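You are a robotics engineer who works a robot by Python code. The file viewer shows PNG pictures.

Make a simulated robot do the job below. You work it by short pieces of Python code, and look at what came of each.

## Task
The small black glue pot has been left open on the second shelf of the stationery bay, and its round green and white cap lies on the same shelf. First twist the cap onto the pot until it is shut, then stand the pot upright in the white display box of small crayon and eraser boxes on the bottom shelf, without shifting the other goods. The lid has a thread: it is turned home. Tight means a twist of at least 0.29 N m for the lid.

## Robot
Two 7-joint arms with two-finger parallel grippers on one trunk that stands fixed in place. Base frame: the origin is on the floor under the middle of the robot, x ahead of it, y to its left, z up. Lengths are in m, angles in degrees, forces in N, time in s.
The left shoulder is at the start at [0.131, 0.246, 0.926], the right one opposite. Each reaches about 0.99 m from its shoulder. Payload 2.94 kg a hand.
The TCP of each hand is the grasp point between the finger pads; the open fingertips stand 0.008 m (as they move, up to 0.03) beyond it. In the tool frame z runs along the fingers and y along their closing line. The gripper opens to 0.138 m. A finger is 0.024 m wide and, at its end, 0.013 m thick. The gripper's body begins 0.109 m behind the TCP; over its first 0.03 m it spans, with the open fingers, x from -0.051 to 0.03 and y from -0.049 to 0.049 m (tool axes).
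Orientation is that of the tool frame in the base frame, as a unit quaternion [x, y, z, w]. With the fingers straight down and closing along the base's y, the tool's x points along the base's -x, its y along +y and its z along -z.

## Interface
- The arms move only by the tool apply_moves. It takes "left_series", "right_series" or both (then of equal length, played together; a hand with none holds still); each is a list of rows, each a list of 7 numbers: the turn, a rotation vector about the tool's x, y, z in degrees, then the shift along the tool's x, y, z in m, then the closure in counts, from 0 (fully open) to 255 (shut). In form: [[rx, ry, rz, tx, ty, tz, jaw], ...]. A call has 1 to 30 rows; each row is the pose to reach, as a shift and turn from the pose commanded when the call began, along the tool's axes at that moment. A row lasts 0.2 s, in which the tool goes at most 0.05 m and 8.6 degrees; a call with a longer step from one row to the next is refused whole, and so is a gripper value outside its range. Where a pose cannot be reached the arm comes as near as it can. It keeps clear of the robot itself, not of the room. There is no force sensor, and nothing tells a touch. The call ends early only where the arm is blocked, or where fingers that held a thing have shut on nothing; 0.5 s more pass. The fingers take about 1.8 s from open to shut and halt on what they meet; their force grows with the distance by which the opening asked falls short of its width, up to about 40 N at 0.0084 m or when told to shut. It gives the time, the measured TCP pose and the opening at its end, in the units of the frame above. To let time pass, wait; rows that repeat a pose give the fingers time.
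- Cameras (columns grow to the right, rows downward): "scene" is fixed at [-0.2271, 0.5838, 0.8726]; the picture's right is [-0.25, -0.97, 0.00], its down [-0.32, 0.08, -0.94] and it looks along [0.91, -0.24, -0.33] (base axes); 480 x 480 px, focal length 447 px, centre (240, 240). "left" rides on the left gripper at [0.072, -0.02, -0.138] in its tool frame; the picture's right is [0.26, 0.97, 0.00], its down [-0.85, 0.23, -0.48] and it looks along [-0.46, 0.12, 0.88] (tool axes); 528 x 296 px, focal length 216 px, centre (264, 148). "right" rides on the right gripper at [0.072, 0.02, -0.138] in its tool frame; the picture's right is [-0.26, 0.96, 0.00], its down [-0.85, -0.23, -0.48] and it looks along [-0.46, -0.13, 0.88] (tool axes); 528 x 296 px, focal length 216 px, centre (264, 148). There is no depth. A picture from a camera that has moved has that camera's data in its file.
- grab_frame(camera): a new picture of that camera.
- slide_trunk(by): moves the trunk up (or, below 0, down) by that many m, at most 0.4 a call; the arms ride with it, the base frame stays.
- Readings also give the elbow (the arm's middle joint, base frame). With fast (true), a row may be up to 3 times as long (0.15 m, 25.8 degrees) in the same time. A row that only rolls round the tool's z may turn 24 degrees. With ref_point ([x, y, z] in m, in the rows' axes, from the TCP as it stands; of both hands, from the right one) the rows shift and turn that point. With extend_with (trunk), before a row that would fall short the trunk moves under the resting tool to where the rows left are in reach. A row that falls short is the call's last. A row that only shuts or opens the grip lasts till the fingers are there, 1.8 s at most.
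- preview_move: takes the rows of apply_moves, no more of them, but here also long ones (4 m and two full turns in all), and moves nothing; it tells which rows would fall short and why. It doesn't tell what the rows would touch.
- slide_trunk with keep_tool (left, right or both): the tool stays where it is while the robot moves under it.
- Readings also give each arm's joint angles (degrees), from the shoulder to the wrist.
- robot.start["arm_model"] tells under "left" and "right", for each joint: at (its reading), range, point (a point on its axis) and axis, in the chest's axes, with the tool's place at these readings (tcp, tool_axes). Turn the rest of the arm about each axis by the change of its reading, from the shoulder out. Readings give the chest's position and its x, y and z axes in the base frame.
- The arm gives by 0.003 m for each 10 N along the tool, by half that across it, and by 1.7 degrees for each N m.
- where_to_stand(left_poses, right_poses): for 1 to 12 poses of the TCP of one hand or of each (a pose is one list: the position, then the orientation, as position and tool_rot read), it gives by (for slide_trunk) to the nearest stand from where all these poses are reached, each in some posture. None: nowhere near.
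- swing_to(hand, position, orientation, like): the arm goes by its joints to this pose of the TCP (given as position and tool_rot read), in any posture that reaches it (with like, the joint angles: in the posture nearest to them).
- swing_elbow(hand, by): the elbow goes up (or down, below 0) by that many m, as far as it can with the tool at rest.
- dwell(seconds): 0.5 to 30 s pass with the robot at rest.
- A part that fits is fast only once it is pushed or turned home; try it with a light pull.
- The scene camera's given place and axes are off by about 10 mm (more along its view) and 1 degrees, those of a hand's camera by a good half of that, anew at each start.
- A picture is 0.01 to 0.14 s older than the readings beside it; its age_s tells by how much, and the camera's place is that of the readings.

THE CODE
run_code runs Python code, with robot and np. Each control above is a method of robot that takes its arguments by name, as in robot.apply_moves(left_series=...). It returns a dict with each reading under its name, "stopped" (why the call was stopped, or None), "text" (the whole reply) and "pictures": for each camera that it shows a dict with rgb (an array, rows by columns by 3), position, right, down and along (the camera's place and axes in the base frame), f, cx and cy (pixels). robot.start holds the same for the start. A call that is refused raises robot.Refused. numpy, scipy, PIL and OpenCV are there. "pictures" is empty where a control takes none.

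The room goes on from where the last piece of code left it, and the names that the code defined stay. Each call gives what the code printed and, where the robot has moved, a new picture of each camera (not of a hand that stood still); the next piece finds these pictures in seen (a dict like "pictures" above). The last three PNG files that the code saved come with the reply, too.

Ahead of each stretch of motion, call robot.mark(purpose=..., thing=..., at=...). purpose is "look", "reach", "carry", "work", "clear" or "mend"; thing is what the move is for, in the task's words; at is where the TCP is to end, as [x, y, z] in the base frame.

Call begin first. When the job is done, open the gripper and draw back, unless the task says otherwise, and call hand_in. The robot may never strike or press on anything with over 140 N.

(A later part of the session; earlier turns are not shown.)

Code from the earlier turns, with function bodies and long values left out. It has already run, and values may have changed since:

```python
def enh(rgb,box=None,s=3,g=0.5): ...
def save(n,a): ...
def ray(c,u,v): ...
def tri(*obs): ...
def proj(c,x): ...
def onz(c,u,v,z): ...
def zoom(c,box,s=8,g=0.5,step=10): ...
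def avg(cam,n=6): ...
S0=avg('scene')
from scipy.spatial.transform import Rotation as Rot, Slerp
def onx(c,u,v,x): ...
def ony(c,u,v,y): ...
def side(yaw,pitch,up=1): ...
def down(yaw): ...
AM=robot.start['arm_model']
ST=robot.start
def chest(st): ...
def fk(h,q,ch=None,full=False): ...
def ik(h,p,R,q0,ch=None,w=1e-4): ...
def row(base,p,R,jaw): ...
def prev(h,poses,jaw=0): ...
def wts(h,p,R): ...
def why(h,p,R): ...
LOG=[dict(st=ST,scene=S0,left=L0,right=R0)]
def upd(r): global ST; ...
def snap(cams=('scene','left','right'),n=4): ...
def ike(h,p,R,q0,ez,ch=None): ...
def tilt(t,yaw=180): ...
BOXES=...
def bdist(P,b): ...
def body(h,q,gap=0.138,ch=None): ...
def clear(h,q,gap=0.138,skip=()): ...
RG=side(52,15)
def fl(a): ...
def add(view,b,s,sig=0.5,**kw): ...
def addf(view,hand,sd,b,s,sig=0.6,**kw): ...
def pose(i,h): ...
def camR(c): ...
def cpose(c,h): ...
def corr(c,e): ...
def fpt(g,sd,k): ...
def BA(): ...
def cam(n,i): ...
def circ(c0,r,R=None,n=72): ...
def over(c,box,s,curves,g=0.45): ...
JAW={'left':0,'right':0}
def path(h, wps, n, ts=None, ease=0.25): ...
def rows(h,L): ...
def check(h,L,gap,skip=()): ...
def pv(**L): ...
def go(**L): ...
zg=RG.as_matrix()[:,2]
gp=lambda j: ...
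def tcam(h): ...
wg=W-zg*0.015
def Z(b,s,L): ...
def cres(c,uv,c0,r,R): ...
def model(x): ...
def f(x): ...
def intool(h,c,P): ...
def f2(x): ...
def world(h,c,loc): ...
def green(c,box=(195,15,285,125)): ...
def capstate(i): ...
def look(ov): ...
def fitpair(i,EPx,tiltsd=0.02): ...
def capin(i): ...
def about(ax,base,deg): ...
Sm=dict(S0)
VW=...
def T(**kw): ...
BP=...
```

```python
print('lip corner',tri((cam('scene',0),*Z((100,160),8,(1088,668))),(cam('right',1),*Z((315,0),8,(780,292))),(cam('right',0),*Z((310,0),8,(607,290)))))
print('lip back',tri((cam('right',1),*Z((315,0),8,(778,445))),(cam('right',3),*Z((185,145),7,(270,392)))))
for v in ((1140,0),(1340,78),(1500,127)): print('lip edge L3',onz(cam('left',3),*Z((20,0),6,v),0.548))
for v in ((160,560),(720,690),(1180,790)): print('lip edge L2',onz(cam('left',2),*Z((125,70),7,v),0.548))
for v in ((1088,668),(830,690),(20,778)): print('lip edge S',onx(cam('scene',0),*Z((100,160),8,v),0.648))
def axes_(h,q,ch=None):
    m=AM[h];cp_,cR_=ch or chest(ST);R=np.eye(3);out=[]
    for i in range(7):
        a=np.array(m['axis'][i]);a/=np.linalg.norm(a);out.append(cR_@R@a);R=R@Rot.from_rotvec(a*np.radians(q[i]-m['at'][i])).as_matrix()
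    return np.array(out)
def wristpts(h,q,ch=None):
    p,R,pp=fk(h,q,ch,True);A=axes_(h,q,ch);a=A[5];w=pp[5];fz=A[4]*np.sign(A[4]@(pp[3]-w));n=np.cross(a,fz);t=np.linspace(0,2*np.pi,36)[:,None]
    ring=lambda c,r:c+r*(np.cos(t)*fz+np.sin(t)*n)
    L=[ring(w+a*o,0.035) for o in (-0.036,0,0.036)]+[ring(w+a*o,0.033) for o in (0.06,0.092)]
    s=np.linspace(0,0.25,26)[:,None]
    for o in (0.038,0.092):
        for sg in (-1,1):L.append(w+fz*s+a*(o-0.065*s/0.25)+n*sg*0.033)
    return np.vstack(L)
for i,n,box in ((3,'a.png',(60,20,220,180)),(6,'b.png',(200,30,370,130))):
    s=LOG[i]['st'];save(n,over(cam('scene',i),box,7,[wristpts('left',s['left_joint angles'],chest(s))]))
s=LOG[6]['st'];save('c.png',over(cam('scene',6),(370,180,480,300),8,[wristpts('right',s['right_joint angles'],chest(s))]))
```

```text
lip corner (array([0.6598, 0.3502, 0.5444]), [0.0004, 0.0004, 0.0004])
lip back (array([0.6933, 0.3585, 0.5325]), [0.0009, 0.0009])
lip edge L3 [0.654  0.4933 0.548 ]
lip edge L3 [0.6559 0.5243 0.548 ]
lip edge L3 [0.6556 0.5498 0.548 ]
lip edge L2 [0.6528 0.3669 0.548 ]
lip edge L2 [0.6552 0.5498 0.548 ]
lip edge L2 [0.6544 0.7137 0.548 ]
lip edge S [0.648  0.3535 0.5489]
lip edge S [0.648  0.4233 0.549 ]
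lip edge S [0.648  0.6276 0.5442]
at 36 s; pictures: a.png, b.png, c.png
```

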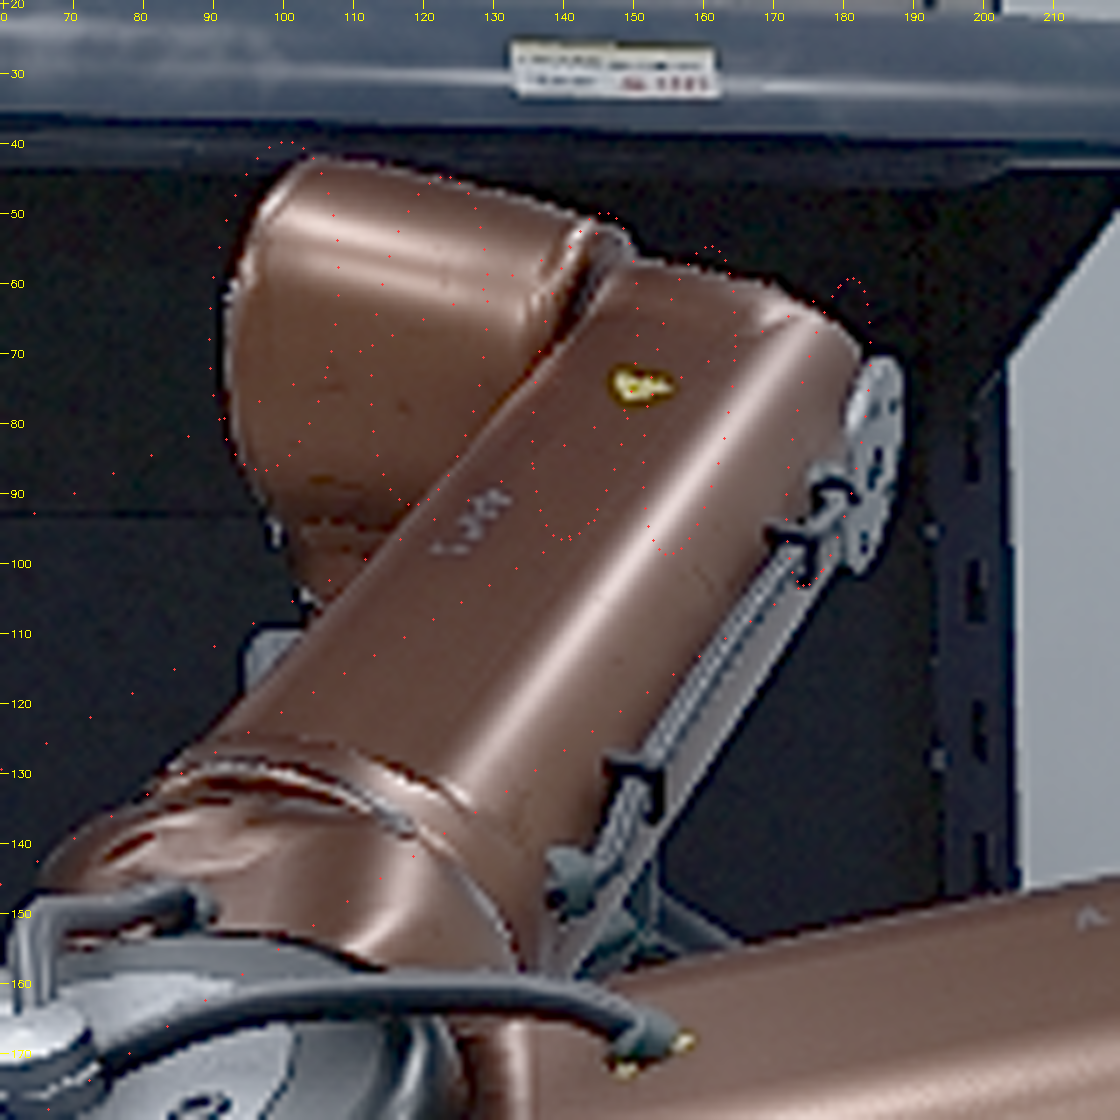

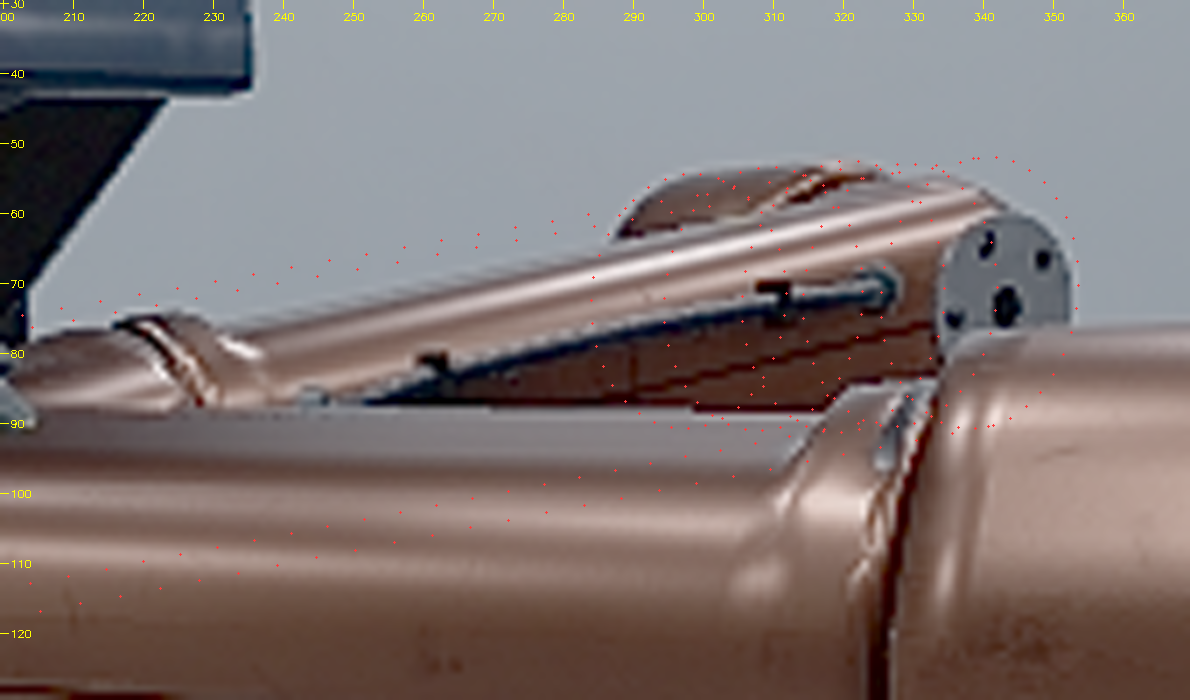

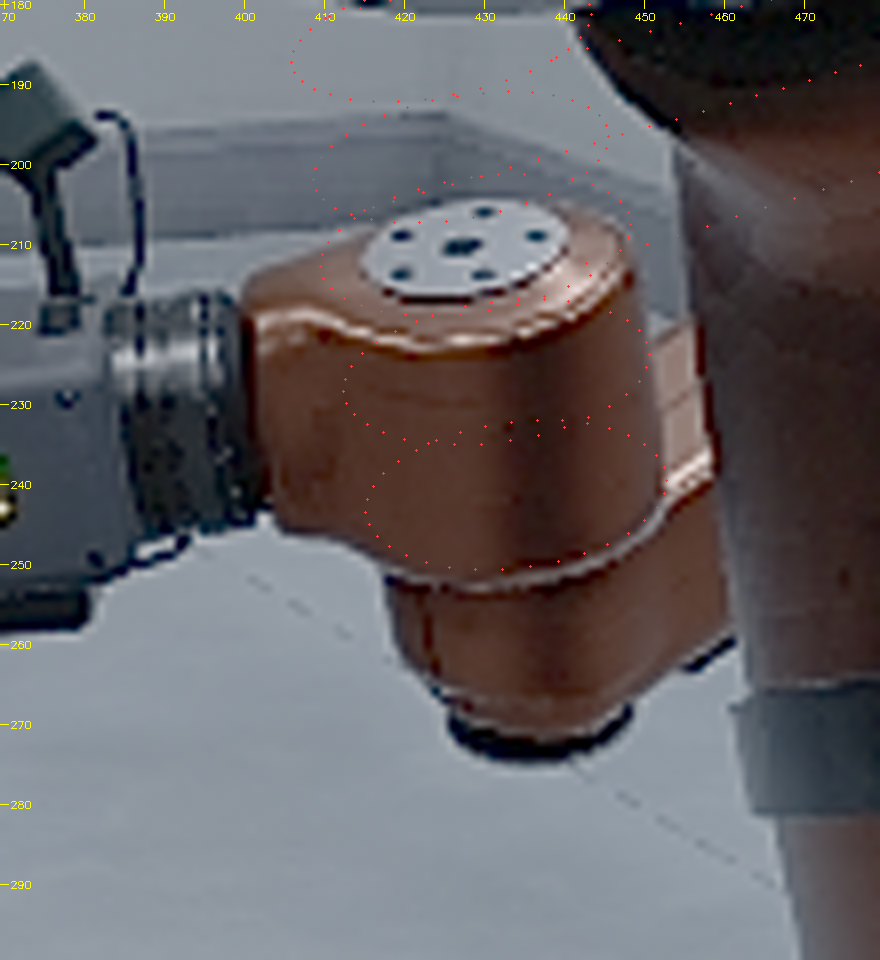

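```python
BOXES['sh2']=([0.652,0.349,0.540],[1.03,1.3,0.578]);BOXES['under']=([0.69,0.355,0.530],[1.03,1.3,0.56]);BOXES['sh3']=([0.652,0.349,0.938],[1.03,1.3,1.15])
BOXES['goods']=([0.625,0.358,0],[0.74,0.83,0.19]);BOXES['goods2']=([0.73,0.358,0],[1.03,1.3,0.25]);BOXES['carton']=([0.1,0.57,0],[0.50,1.0,0.285])
def wclear(q): 
    Pw=wristpts('left',q);return round(float(min(bdist(Pw,BOXES[k]).min() for k in ('sh2','under','rail','sh3','roll'))),3)
u,v,a=capin(12);print('cap top in tool',onz(tcam('left'),u,v,0.0195),a)
botL=np.array([-0.0026,0,0.090])
def potpose(b,t,hd=180): R=tilt(t,hd);return np.array(b)-R.apply(botL),R
INS=[([0.655,0.5975,0.205],20),([0.661,0.5975,0.18],18),([0.661,0.5975,0.155],15),([0.660,0.5975,0.137],9),([0.659,0.5975,0.128],0),([0.659,0.5975,0.118],0)]
for ez in (0.50,0.55,0.6,0.65,0.7):
    q=np.array([50,45,-20,70,50,-70,0.]);o=[]
    for b,t in INS:
        q,e,el=ike('left',*potpose(b,t),q,ez);o.append(wclear(q))
    print(ez,o,q.round(),e,el)
```

```text
cap top in tool [-0.0025  0.0004  0.0195] 418.5
0.5 [0.068, 0.053, 0.045, 0.028, 0.022, 0.032] [ 49.  27.  32.  57.  10. -87. -26.] 0.0 [0.377 0.385 0.516]
0.55 [0.083, 0.07, 0.062, 0.042, 0.027, 0.036] [ 40.  43.  -1.  63.  42. -80.  -6.] 0.0 [0.332 0.475 0.55 ]
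0.6 [0.079, 0.065, 0.057, 0.04, 0.028, 0.036] [ 41.  56. -22.  65.  60. -70.   3.] 0.0 [0.333 0.523 0.6  ]
0.65 [0.075, 0.061, 0.054, 0.037, 0.024, 0.031] [ 47.  65. -44.  67.  74. -59.   9.] 0.0 [0.353 0.547 0.65 ]
0.7 [0.072, 0.058, 0.051, 0.035, 0.017, 0.022] [ 60.  71. -71.  68.  88. -47.  11.] 0.0 [0.389 0.552 0.7  ]
at 36 s; pictures: none, as the robot has not moved
```

```python
pr_end=np.array([0.60,0.08,0.56]);Rr_end=side(68,15)
PRr=[(wg,RG,140)]
JAW['right']=140
PRr+=path('right',[(wg-zg*0.045,RG,85),(pr_end,Rr_end,0)],8)
if pv(right=PRr):
    robot.mark(purpose='clear',thing='glue pot (right hand lets go)',at=fl(pr_end))
    r=go(right=PRr)
    d=snap();i=len(LOG)-1
    def potc_(i,c=None):
        c=cam('left',i);R=cpose(LOG[i]['left'],'left')[1]
        return [circ(world('left',c,botL*[1,1,0]+[0,0,z]),r_,R) for z,r_ in ((0.0195,0.0183),(0.0337,0.0183),(0.056,0.0198),(0.090,0.0165))]
    save('a.png',over(cam('right',i),(220,20,380,160),8,potc_(i)));save('b.png',over(cam('scene',i),(275,195,330,265),14,potc_(i)))
    print(capin(i))
```

```text
every row is in reach
stopped None t 38.9
left [0.6576, 0.1971, 0.6035] [0.832, -0.555, 0.0, 0.002] gap 0.0358 [89.5, 69.6, -48.8, 126.2, 91.2, -99.6, -171.2] elbow [0.4803, 0.505, 0.8039]
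right [0.5994, 0.079, 0.5582] [0.657, 0.445, 0.504, -0.341] gap 0.1381 [80.9, 61.8, -89.0, 120.9, -54.3, -18.7, -63.6] elbow [0.4773, -0.4857, 0.7166]
chest [0.1697, 0.0007, 0.8301] [0.882, 0.0, -0.4713] [-0.002, 0.732]
left err mm [ 0.9 -1.6  0.5] deg [-0.19  0.13  0.09]
right err mm [-0.6 -1.  -1.8] deg [-0.04 -0.01  0.2 ]
LOG 13
(264.26666666666665, 134.09756097560975, 410.0)
at 39 s; pictures: scene, right, a.png, b.png
```

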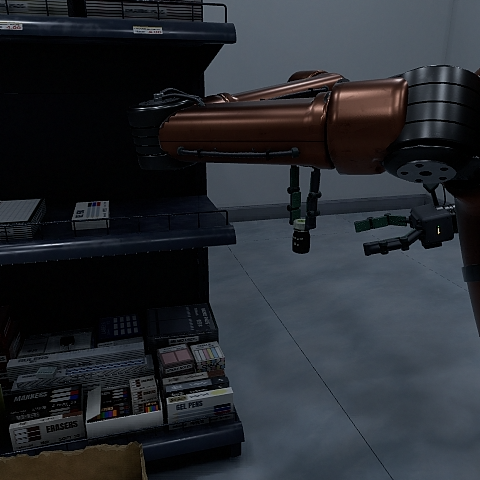

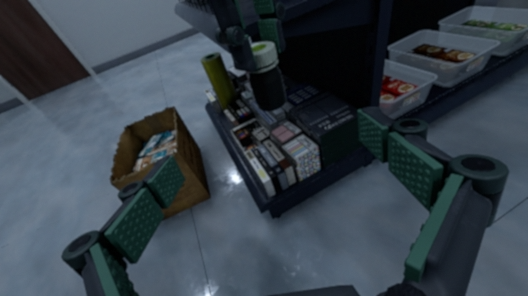

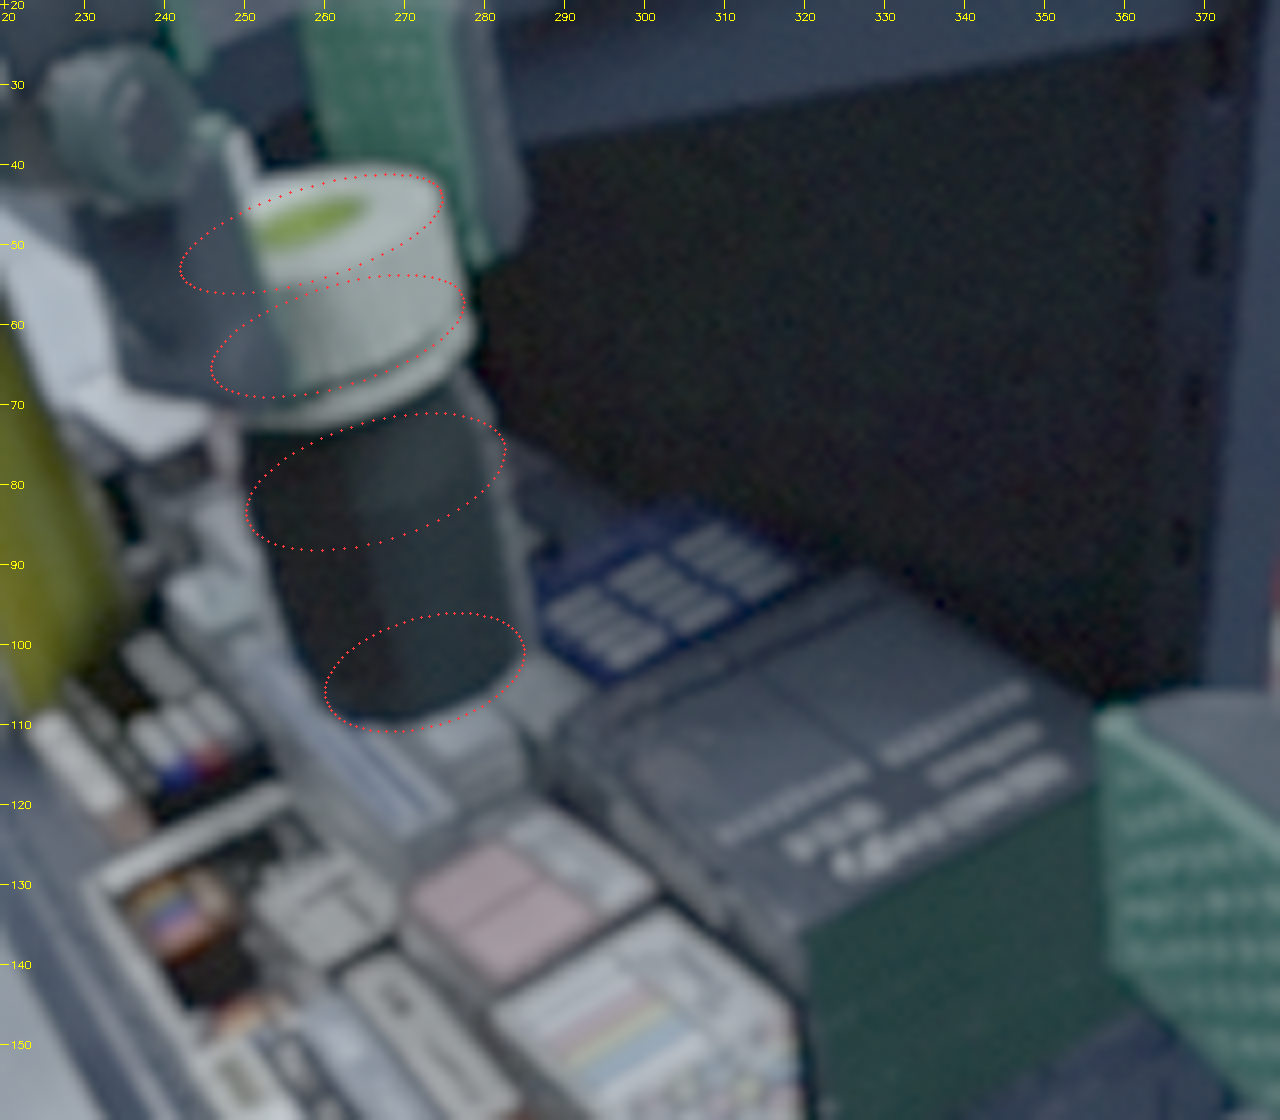

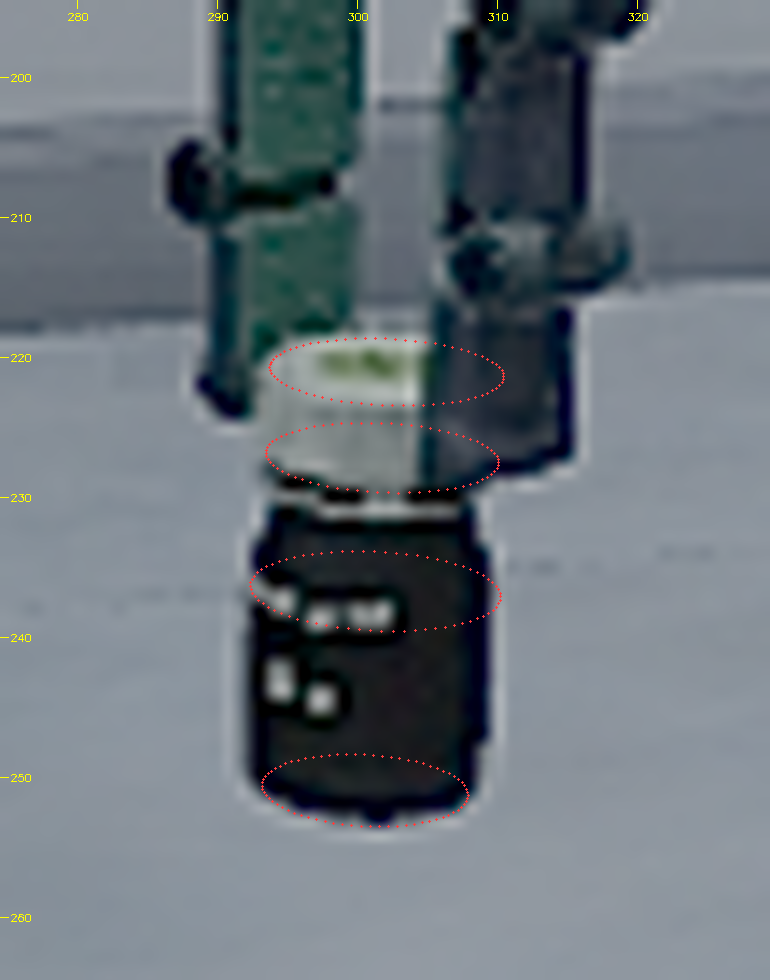

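```python
botL=np.array([-0.0026,0.0002,0.0893])
pe,Re=potpose([0.648,0.596,0.215],20,162)
PL=path('left',[([0.59,0.27,0.53],tilt(3,-10),215),([0.55,0.38,0.44],tilt(8,47),215),([0.565,0.51,0.36],tilt(14,105),215),(pe,Re,215)],30,ts=[.25,.5,.75,1],ease=0.1)
print(max(np.degrees((PL[k][1].inv()*PL[k+1][1]).magnitude()) for k in range(29)))
q=np.array(ST['left_joint angles'])
for p,R,j in PL[::2]+PL[-1:]:
    q,e=ik('left',p,R,q,w=1e-3);b=p+R.apply(botL)
    print(p.round(3),q.round(),wclear(q),clear('left',q,0.037),'pot',round(min(bdist(b[None],B)[0] for B in BOXES.values()),3),fk('left',q,full=True)[2][3].round(2))
pv(left=PL)
```

```text
8.355940598941203
[0.653 0.201 0.6  ] [  89.   70.  -49.  127.   91.  -99. -168.] 0.079 (0.07, 'sh3', 'fore0.3') pot 0.149 [0.48 0.51 0.8 ]
[0.635 0.215 0.584] [  85.   74.  -48.  131.   89.  -96. -155.] 0.097 (0.082, 'sh3', 'fore0.3') pot 0.141 [0.46 0.53 0.8 ]
[0.615 0.235 0.564] [  80.   78.  -48.  136.   86.  -93. -139.] 0.122 (0.075, 'sh2', 'kn1') pot 0.136 [0.43 0.55 0.8 ]
[0.598 0.258 0.542] [  74.   82.  -48.  139.   82.  -88. -123.] 0.131 (0.058, 'sh2', 'kn2') pot 0.137 [0.4  0.57 0.8 ]
[0.583 0.283 0.518] [  68.   87.  -48.  142.   78.  -83. -109.] 0.147 (0.059, 'sh2', 'kn2') pot 0.145 [0.37 0.58 0.81]
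[0.567 0.313 0.492] [ 60.  93. -48. 143.  72. -75. -95.] 0.155 (0.042, 'sh2', 'cam') pot 0.163 [0.34 0.6  0.83]
[0.555 0.346 0.466] [ 53.  98. -50. 143.  65. -66. -80.] 0.142 (0.041, 'sh2', 'cam') pot 0.186 [0.31 0.61 0.85]
[0.55 0.38 0.44] [ 46. 101. -51. 141.  60. -58. -65.] 0.131 (0.055, 'sh2', 'cam') pot 0.174 [0.3  0.61 0.86]
[0.552 0.417 0.416] [ 41. 103. -53. 136.  56. -49. -51.] 0.12 (0.07, 'sh2', 'body') pot 0.15 [0.28 0.61 0.87]
[0.556 0.457 0.392] [ 37. 104. -54. 131.  53. -41. -37.] 0.111 (0.068, 'sh2', 'body') pot 0.126 [0.28 0.61 0.88]
[0.562 0.494 0.37 ] [ 33. 104. -54. 125.  50. -35. -22.] 0.105 (0.066, 'sh2', 'body') pot 0.102 [0.27 0.61 0.87]
[0.569 0.525 0.35 ] [ 30. 102. -53. 119.  50. -30.  -8.] 0.1 (0.065, 'sh2', 'body') pot 0.08 [0.27 0.61 0.86]
[0.581 0.552 0.331] [ 28.  99. -51. 113.  51. -27.   3.] 0.094 (0.065, 'sh2', 'body') pot 0.058 [0.27 0.62 0.84]
[0.597 0.577 0.314] [ 27.  95. -49. 106.  54. -26.  13.] 0.086 (0.065, 'sh2', 'body') pot 0.04 [0.27 0.62 0.81]
[0.612 0.594 0.3  ] [ 26.  91. -47. 101.  56. -26.  22.] 0.077 (0.064, 'sh2', 'body') pot 0.027 [0.27 0.62 0.79]
[0.615 0.597 0.298] [ 26.  90. -46. 100.  57. -26.  23.] 0.075 (0.063, 'sh2', 'body') pot 0.025 [0.27 0.62 0.78]
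every row is in reach
at 39 s; pictures: scene
```

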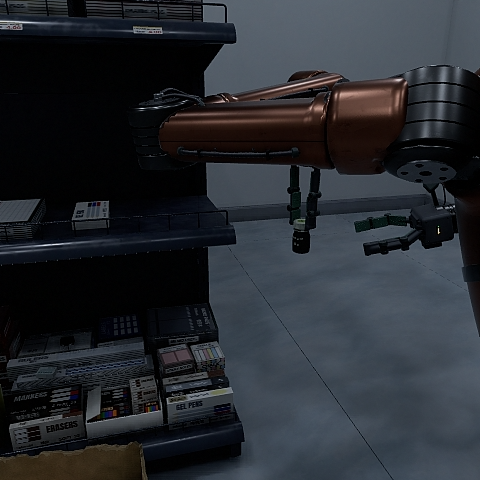

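```python
PL=path('left',[([0.60,0.26,0.505],tilt(3,-10),215),([0.56,0.375,0.41],tilt(7,47),215),([0.57,0.51,0.345],tilt(13,105),215),(pe,Re,215)],30,ts=[.25,.5,.75,1],ease=0.1)
print(max(np.degrees((PL[k][1].inv()*PL[k+1][1]).magnitude()) for k in range(29)))
o=check('left',PL,0.037)
if min(o)[0]>0.03 and pv(left=PL):
    robot.mark(purpose='carry',thing='shut glue pot to the white display box on the bottom shelf',at=fl(potpose([0.659,0.5975,0.118],0)[0]))
    r=go(left=PL)
    d=snap(n=8);i=len(LOG)-1
    def seg(a,b,n=15): return np.linspace(a,b,n)
    slot=[seg([0.629,0.532,0.168],[0.629,0.696,0.168],40),seg([0.636,0.57,0.154],[0.683,0.57,0.154]),seg([0.637,0.625,0.156],[0.685,0.625,0.156]),seg([0.637,0.625,0.118],[0.685,0.625,0.118]),seg([0.687,0.54,0.185],[0.687,0.599,0.185]),seg([0.687,0.57,0.118],[0.687,0.625,0.118])]
    save('a.png',over(cam('left',i),(180,50,360,180),8,slot+potc_(i),g=0.6));save('b.png',over(cam('right',i),(205,85,285,165),12,slot+potc_(i)));save('c.png',over(cam('scene',i),(70,340,180,445),10,slot+potc_(i)))
```

```text
8.355940598941176
left clearance (0.009, 'sh2', 'cam') end q [ 20.  87. -36. 100.  58. -30.  18.]
at 39 s; pictures: none, as the robot has not moved
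```

```python
PL=path('left',[([0.58,0.26,0.515],tilt(3,-10),215),([0.54,0.38,0.425],tilt(8,47),215),([0.56,0.51,0.355],tilt(14,105),215),(pe,Re,215)],30,ts=[.25,.5,.75,1],ease=0.1)
o=check('left',PL,0.037)
def seg(a,b,n=15): return np.linspace(a,b,n)
slot=[seg([0.629,0.532,0.168],[0.629,0.696,0.168],40),seg([0.636,0.57,0.154],[0.683,0.57,0.154]),seg([0.637,0.625,0.156],[0.685,0.625,0.156]),seg([0.637,0.625,0.118],[0.685,0.625,0.118]),seg([0.687,0.54,0.185],[0.687,0.599,0.185]),seg([0.687,0.57,0.118],[0.687,0.625,0.118])]
def boxlook():
    d=snap(n=8);i=len(LOG)-1
    save('a.png',over(cam('left',i),(180,50,360,180),8,slot+potc_(i),g=0.6));save('b.png',over(cam('right',i),(205,85,285,165),12,slot+potc_(i)));save('c.png',over(cam('scene',i),(70,340,180,445),10,slot+potc_(i)))
if min(o)[0]>0.03 and pv(left=PL):
    robot.mark(purpose='carry',thing='shut glue pot to the white display box on the bottom shelf',at=fl(potpose([0.659,0.5975,0.118],0)[0]))
    r=go(left=PL);boxlook()
```

```text
left clearance (0.033, 'sh2', 'cam') end q [ 23.  89. -41. 100.  57. -28.  21.]
every row is in reach
stopped None t 45.4
left [0.6156, 0.5971, 0.2977] [0.156, 0.972, 0.031, 0.172] gap 0.0358 [11.0, 59.4, 0.9, 99.1, 51.7, -58.5, -5.7] elbow [0.1803, 0.5685, 0.6226]
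right [0.5994, 0.079, 0.5583] [0.657, 0.444, 0.505, -0.341] gap 0.1381 [80.7, 61.7, -88.8, 120.8, -54.4, -18.5, -63.5] elbow [0.4773, -0.4857, 0.7166]
chest [0.1688, 0.0006, 0.8321] [0.8825, -0.0001, -0.4704] [-0.002, 0.732]
left err mm [ 0.5  0.5 -0.3] deg [ 0.46 -0.13 -0.15]
right err mm [-0.6 -1.  -1.7] deg [ 0.07 -0.05  0.09]
LOG 14
at 45 s; pictures: scene, left, a.png, b.png, c.png
```

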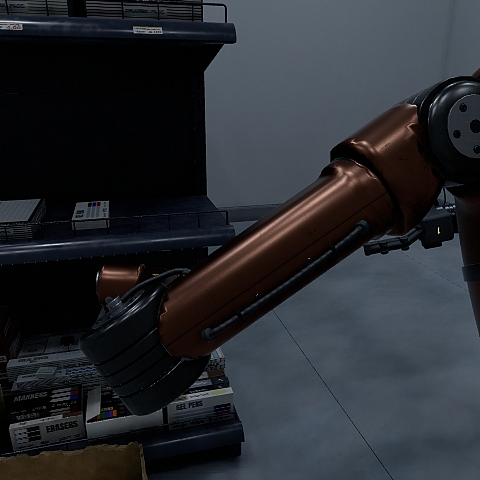

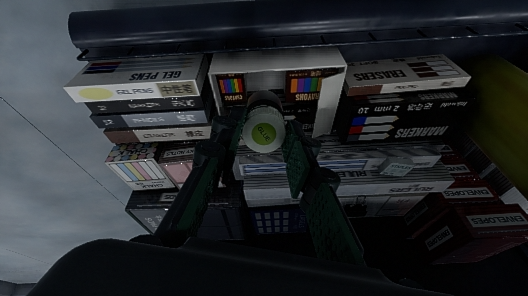

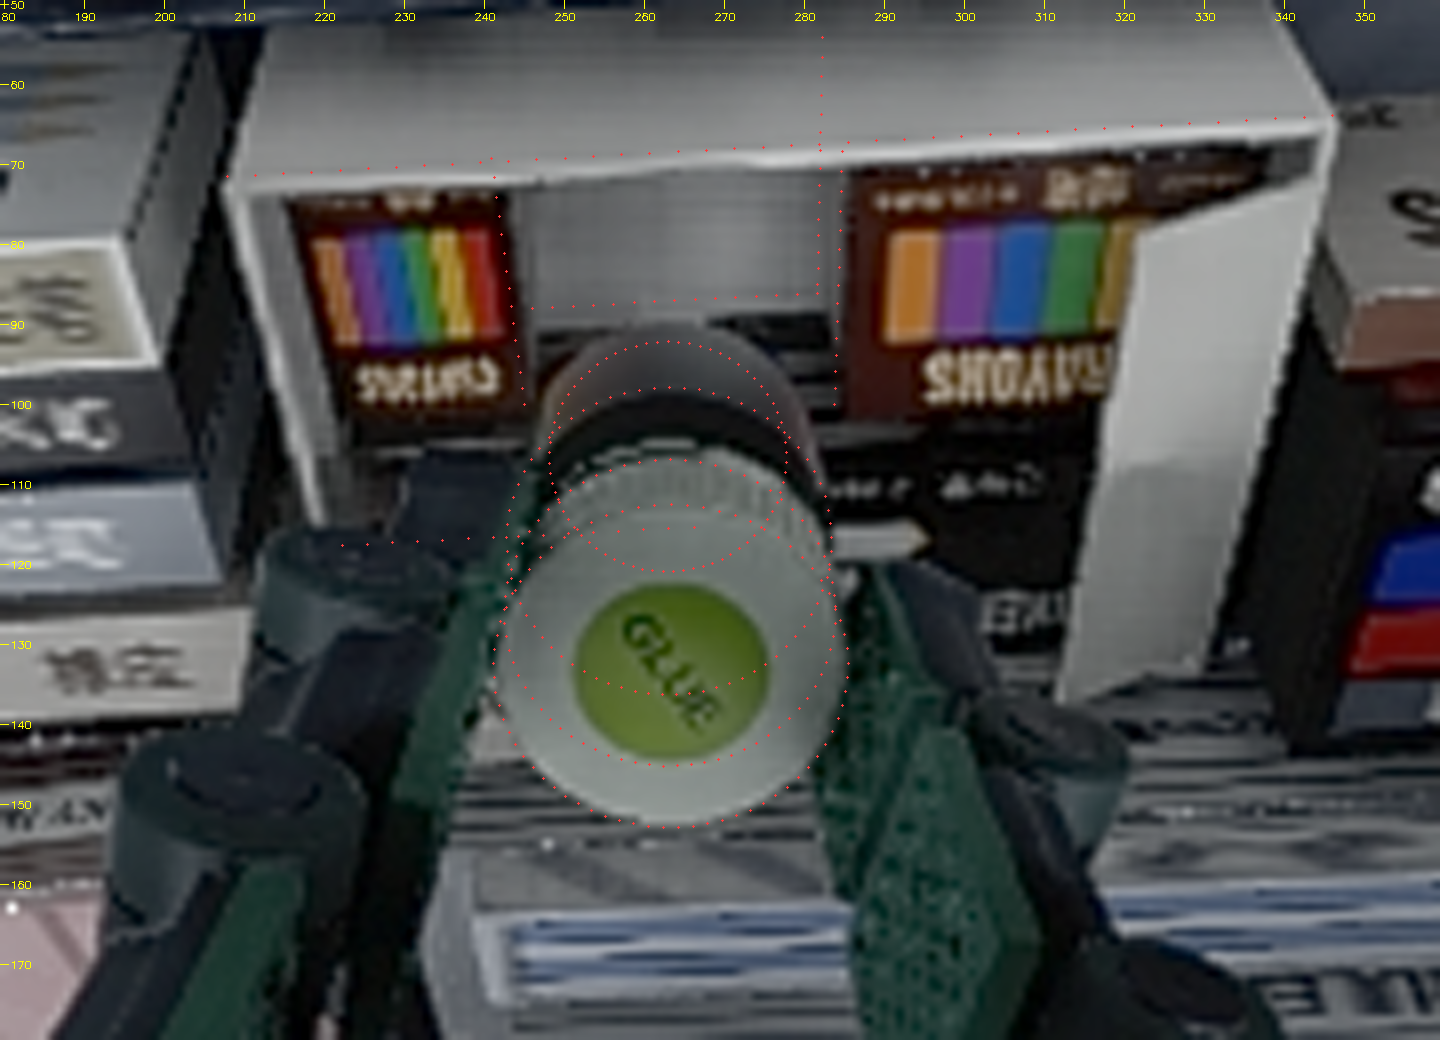

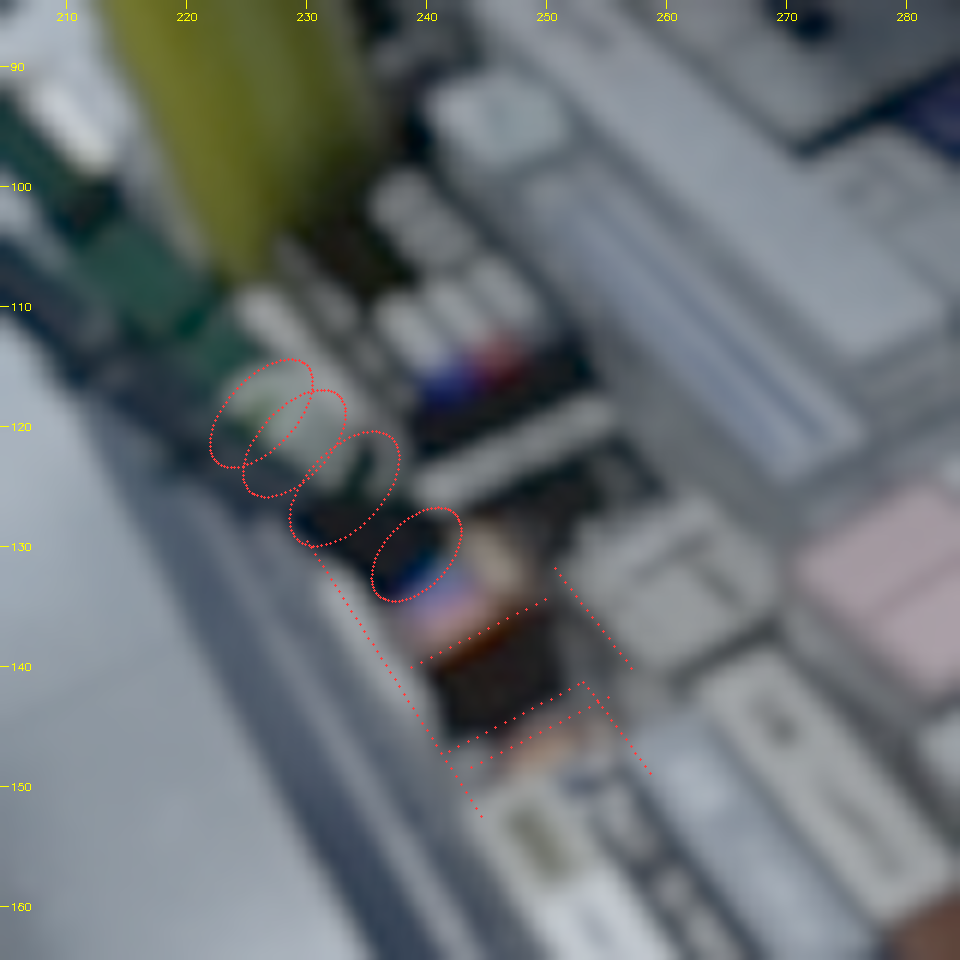

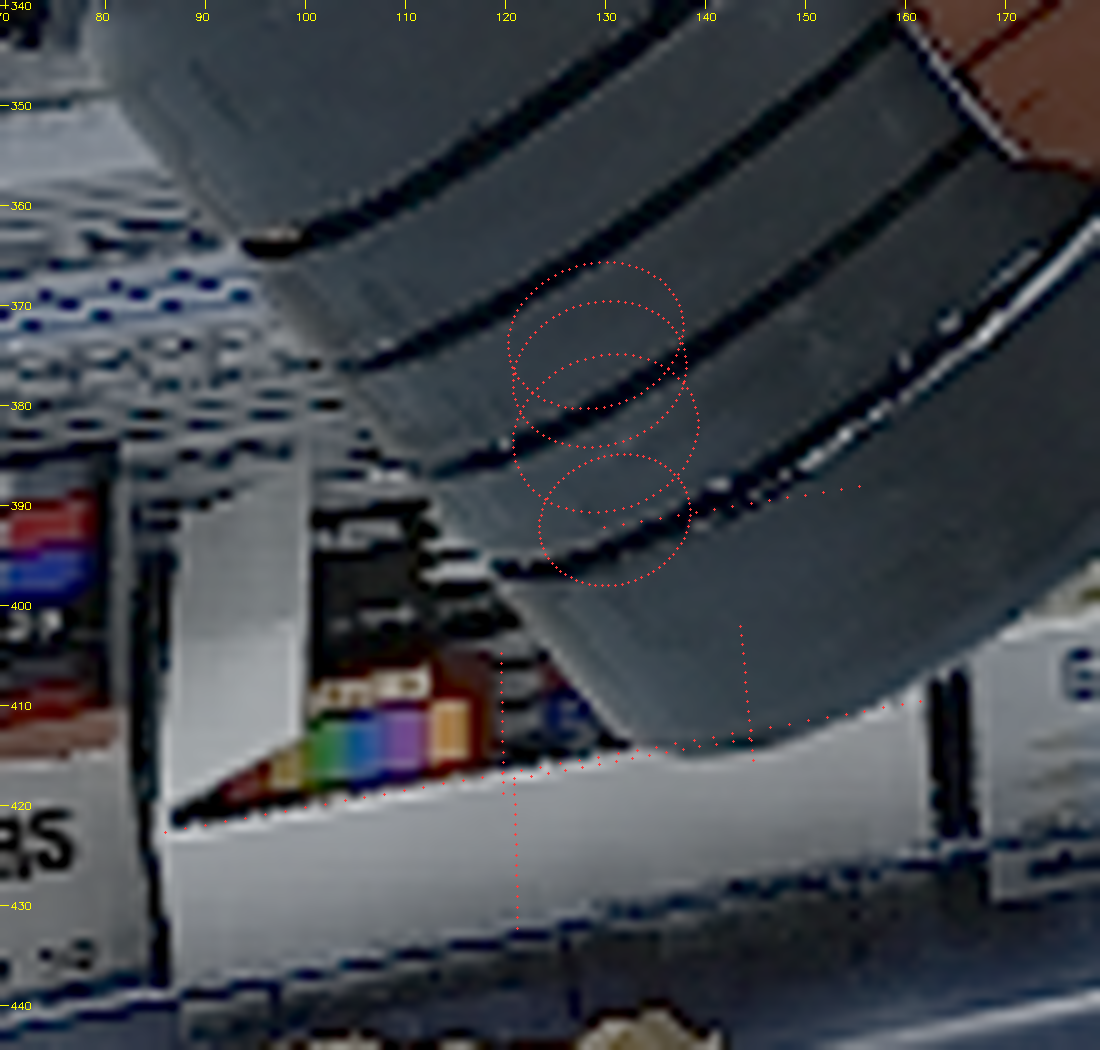

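```python
VW['L14']=(cam('left',14),(180,50),8);VW['R14']=(cam('right',14),(205,85),12)
c=VW['L14'][0];zz=lambda v:Z((180,50),8,v)
for k,v in (('box FL',(1335,120)),('box FR',(225,183)),('big BR top',(845,420)),('small BL top',(535,425)),('flap front',(1137,238))):
    print(k,*T(L14=v,**BP[k]))
print('front wall inner',onz(c,*zz((650,177)),0.1695))
print('small edge',onz(c,*zz((512,200)),0.155),onz(c,*zz((533,400)),0.155))
print('big edge',onz(c,*zz((850,175)),0.157),onz(c,*zz((845,410)),0.157))
for x in (0.686,0.689,0.692):print('floor junction',onx(c,*zz((770,312)),x),'marker top front',onx(c,*zz((900,440)),x))
c2=VW['R14'][0]
for v in ((455,745),(550,722)):print('big bottom by right',ony(c2,*Z((205,85),12,v),0.626))
save('a.png',zoom(c,(190,20,360,120),8,g=0.5))
```

```text
box FL [0.6278 0.6962 0.1692] [0.0012, 0.0009, 0.0015, 0.0027, 0.0021, 0.0029]
box FR [0.6305 0.531  0.1667] [0.0002, 0.0013, 0.0016, 0.0016]
big BR top [0.6872 0.6284 0.1562] [0.0019, 0.0015, 0.0048, 0.0013, 0.0023, 0.0002, 0.0016]
small BL top [0.6822 0.5703 0.1541] [0.0045, 0.0008, 0.0024, 0.0005, 0.0035, 0.0011, 0.002]
flap front [0.6374 0.6663 0.1809] [0.0019, 0.0007, 0.0017, 0.0009, 0.0027]
front wall inner [0.6319 0.5949 0.1695]
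small edge [0.6428 0.5725 0.155 ] [0.6814 0.5717 0.155 ]
big edge [0.6405 0.6262 0.157 ] [0.6856 0.6267 0.157 ]
floor junction [0.686  0.6154 0.125 ] marker top front [0.686  0.6355 0.1658]
floor junction [0.689  0.6157 0.1205] marker top front [0.689  0.6361 0.1619]
floor junction [0.692 0.616 0.116] marker top front [0.692  0.6367 0.1581]
big bottom by right [0.6396 0.626  0.1185]
big bottom by right [0.6716 0.626  0.1086]
at 45 s; pictures: a.png
```

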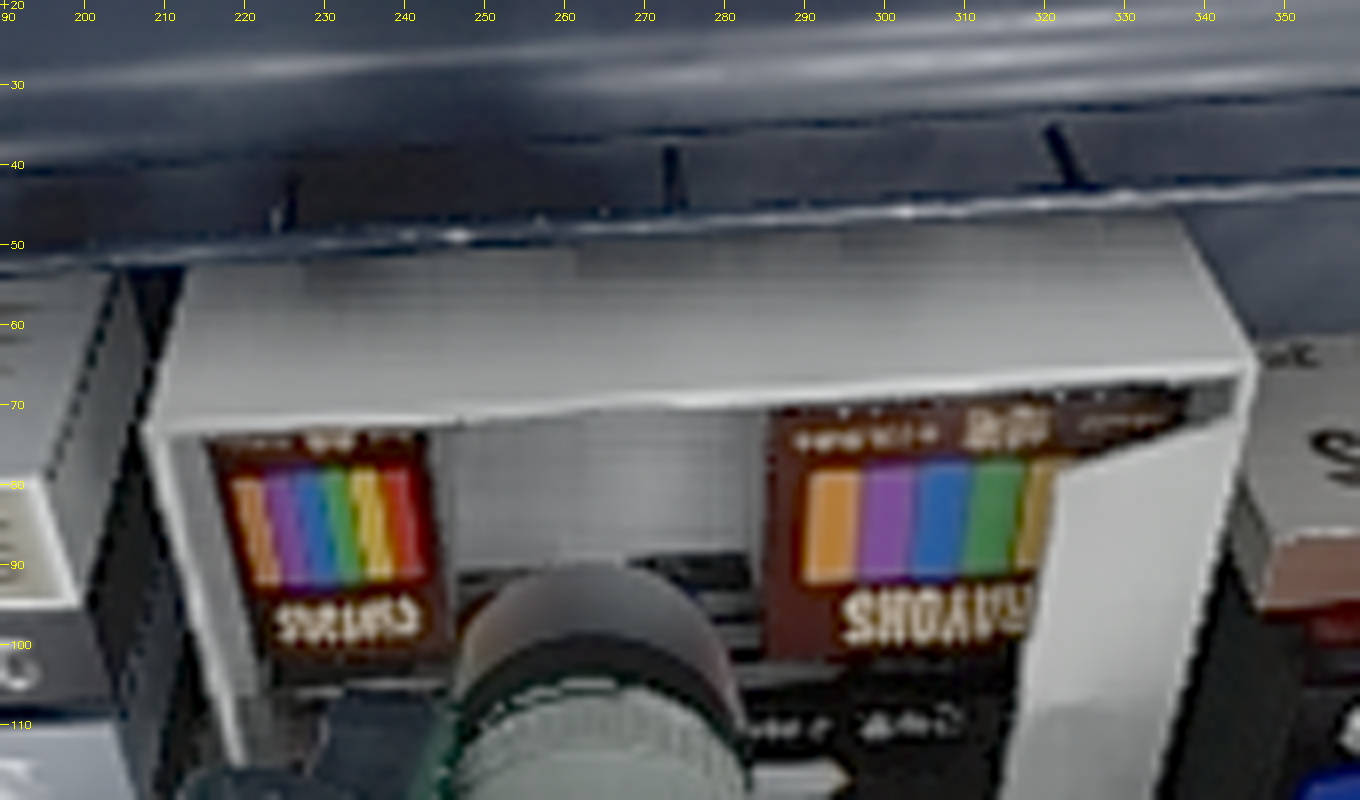

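```python
HD=172
WP=[(*potpose([0.661,0.5985,0.185],17,168),215),(*potpose([0.6625,0.5985,0.156],13,HD),215),(*potpose([0.662,0.5985,0.138],7,HD),215),(*potpose([0.661,0.5985,0.127],0,HD),215),(*potpose([0.661,0.5985,0.122],0,HD),215)]
PL=path('left',WP,16)
q=np.array(ST['left_joint angles']);o=[]
for p,R,j in PL:
    q,e=ik('left',p,R,q,w=1e-3);o.append(wclear(q))
print(o)
if min(o)>0.015 and pv(left=PL):
    robot.mark(purpose='carry',thing='shut glue pot into the free spot of the white display box',at=fl(WP[-1][0]))
    r=go(left=PL);boxlook();print(capin(len(LOG)-1),wclear(np.array(ST['left_joint angles'])))
```

```text
[0.081, 0.076, 0.07, 0.063, 0.058, 0.052, 0.049, 0.046, 0.039, 0.035, 0.031, 0.028, 0.028, 0.029, 0.032, 0.034]
every row is in reach
stopped None t 48.9
left [0.6595, 0.5979, 0.2105] [0.069, 0.998, -0.001, 0.0] gap 0.0358 [40.5, 52.6, -16.1, 64.7, 55.0, -73.0, -7.1] elbow [0.3325, 0.5111, 0.5878]
right [0.5994, 0.079, 0.5582] [0.657, 0.444, 0.505, -0.341] gap 0.1381 [80.7, 61.7, -88.8, 120.8, -54.4, -18.5, -63.5] elbow [0.4773, -0.4857, 0.7166]
chest [0.1689, 0.0006, 0.8321] [0.8824, -0.0001, -0.4705] [-0.002, 0.732]
left err mm [ 1.1 -0.8 -0.8] deg [-0.11  0.01  0.09]
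right err mm [-0.6 -1.  -1.8] deg [ 0.07 -0.05  0.09]
LOG 15
(264.6369918699187, 134.3191056910569, 410.0) 0.033
at 49 s; pictures: scene, left, a.png, b.png, c.png
```

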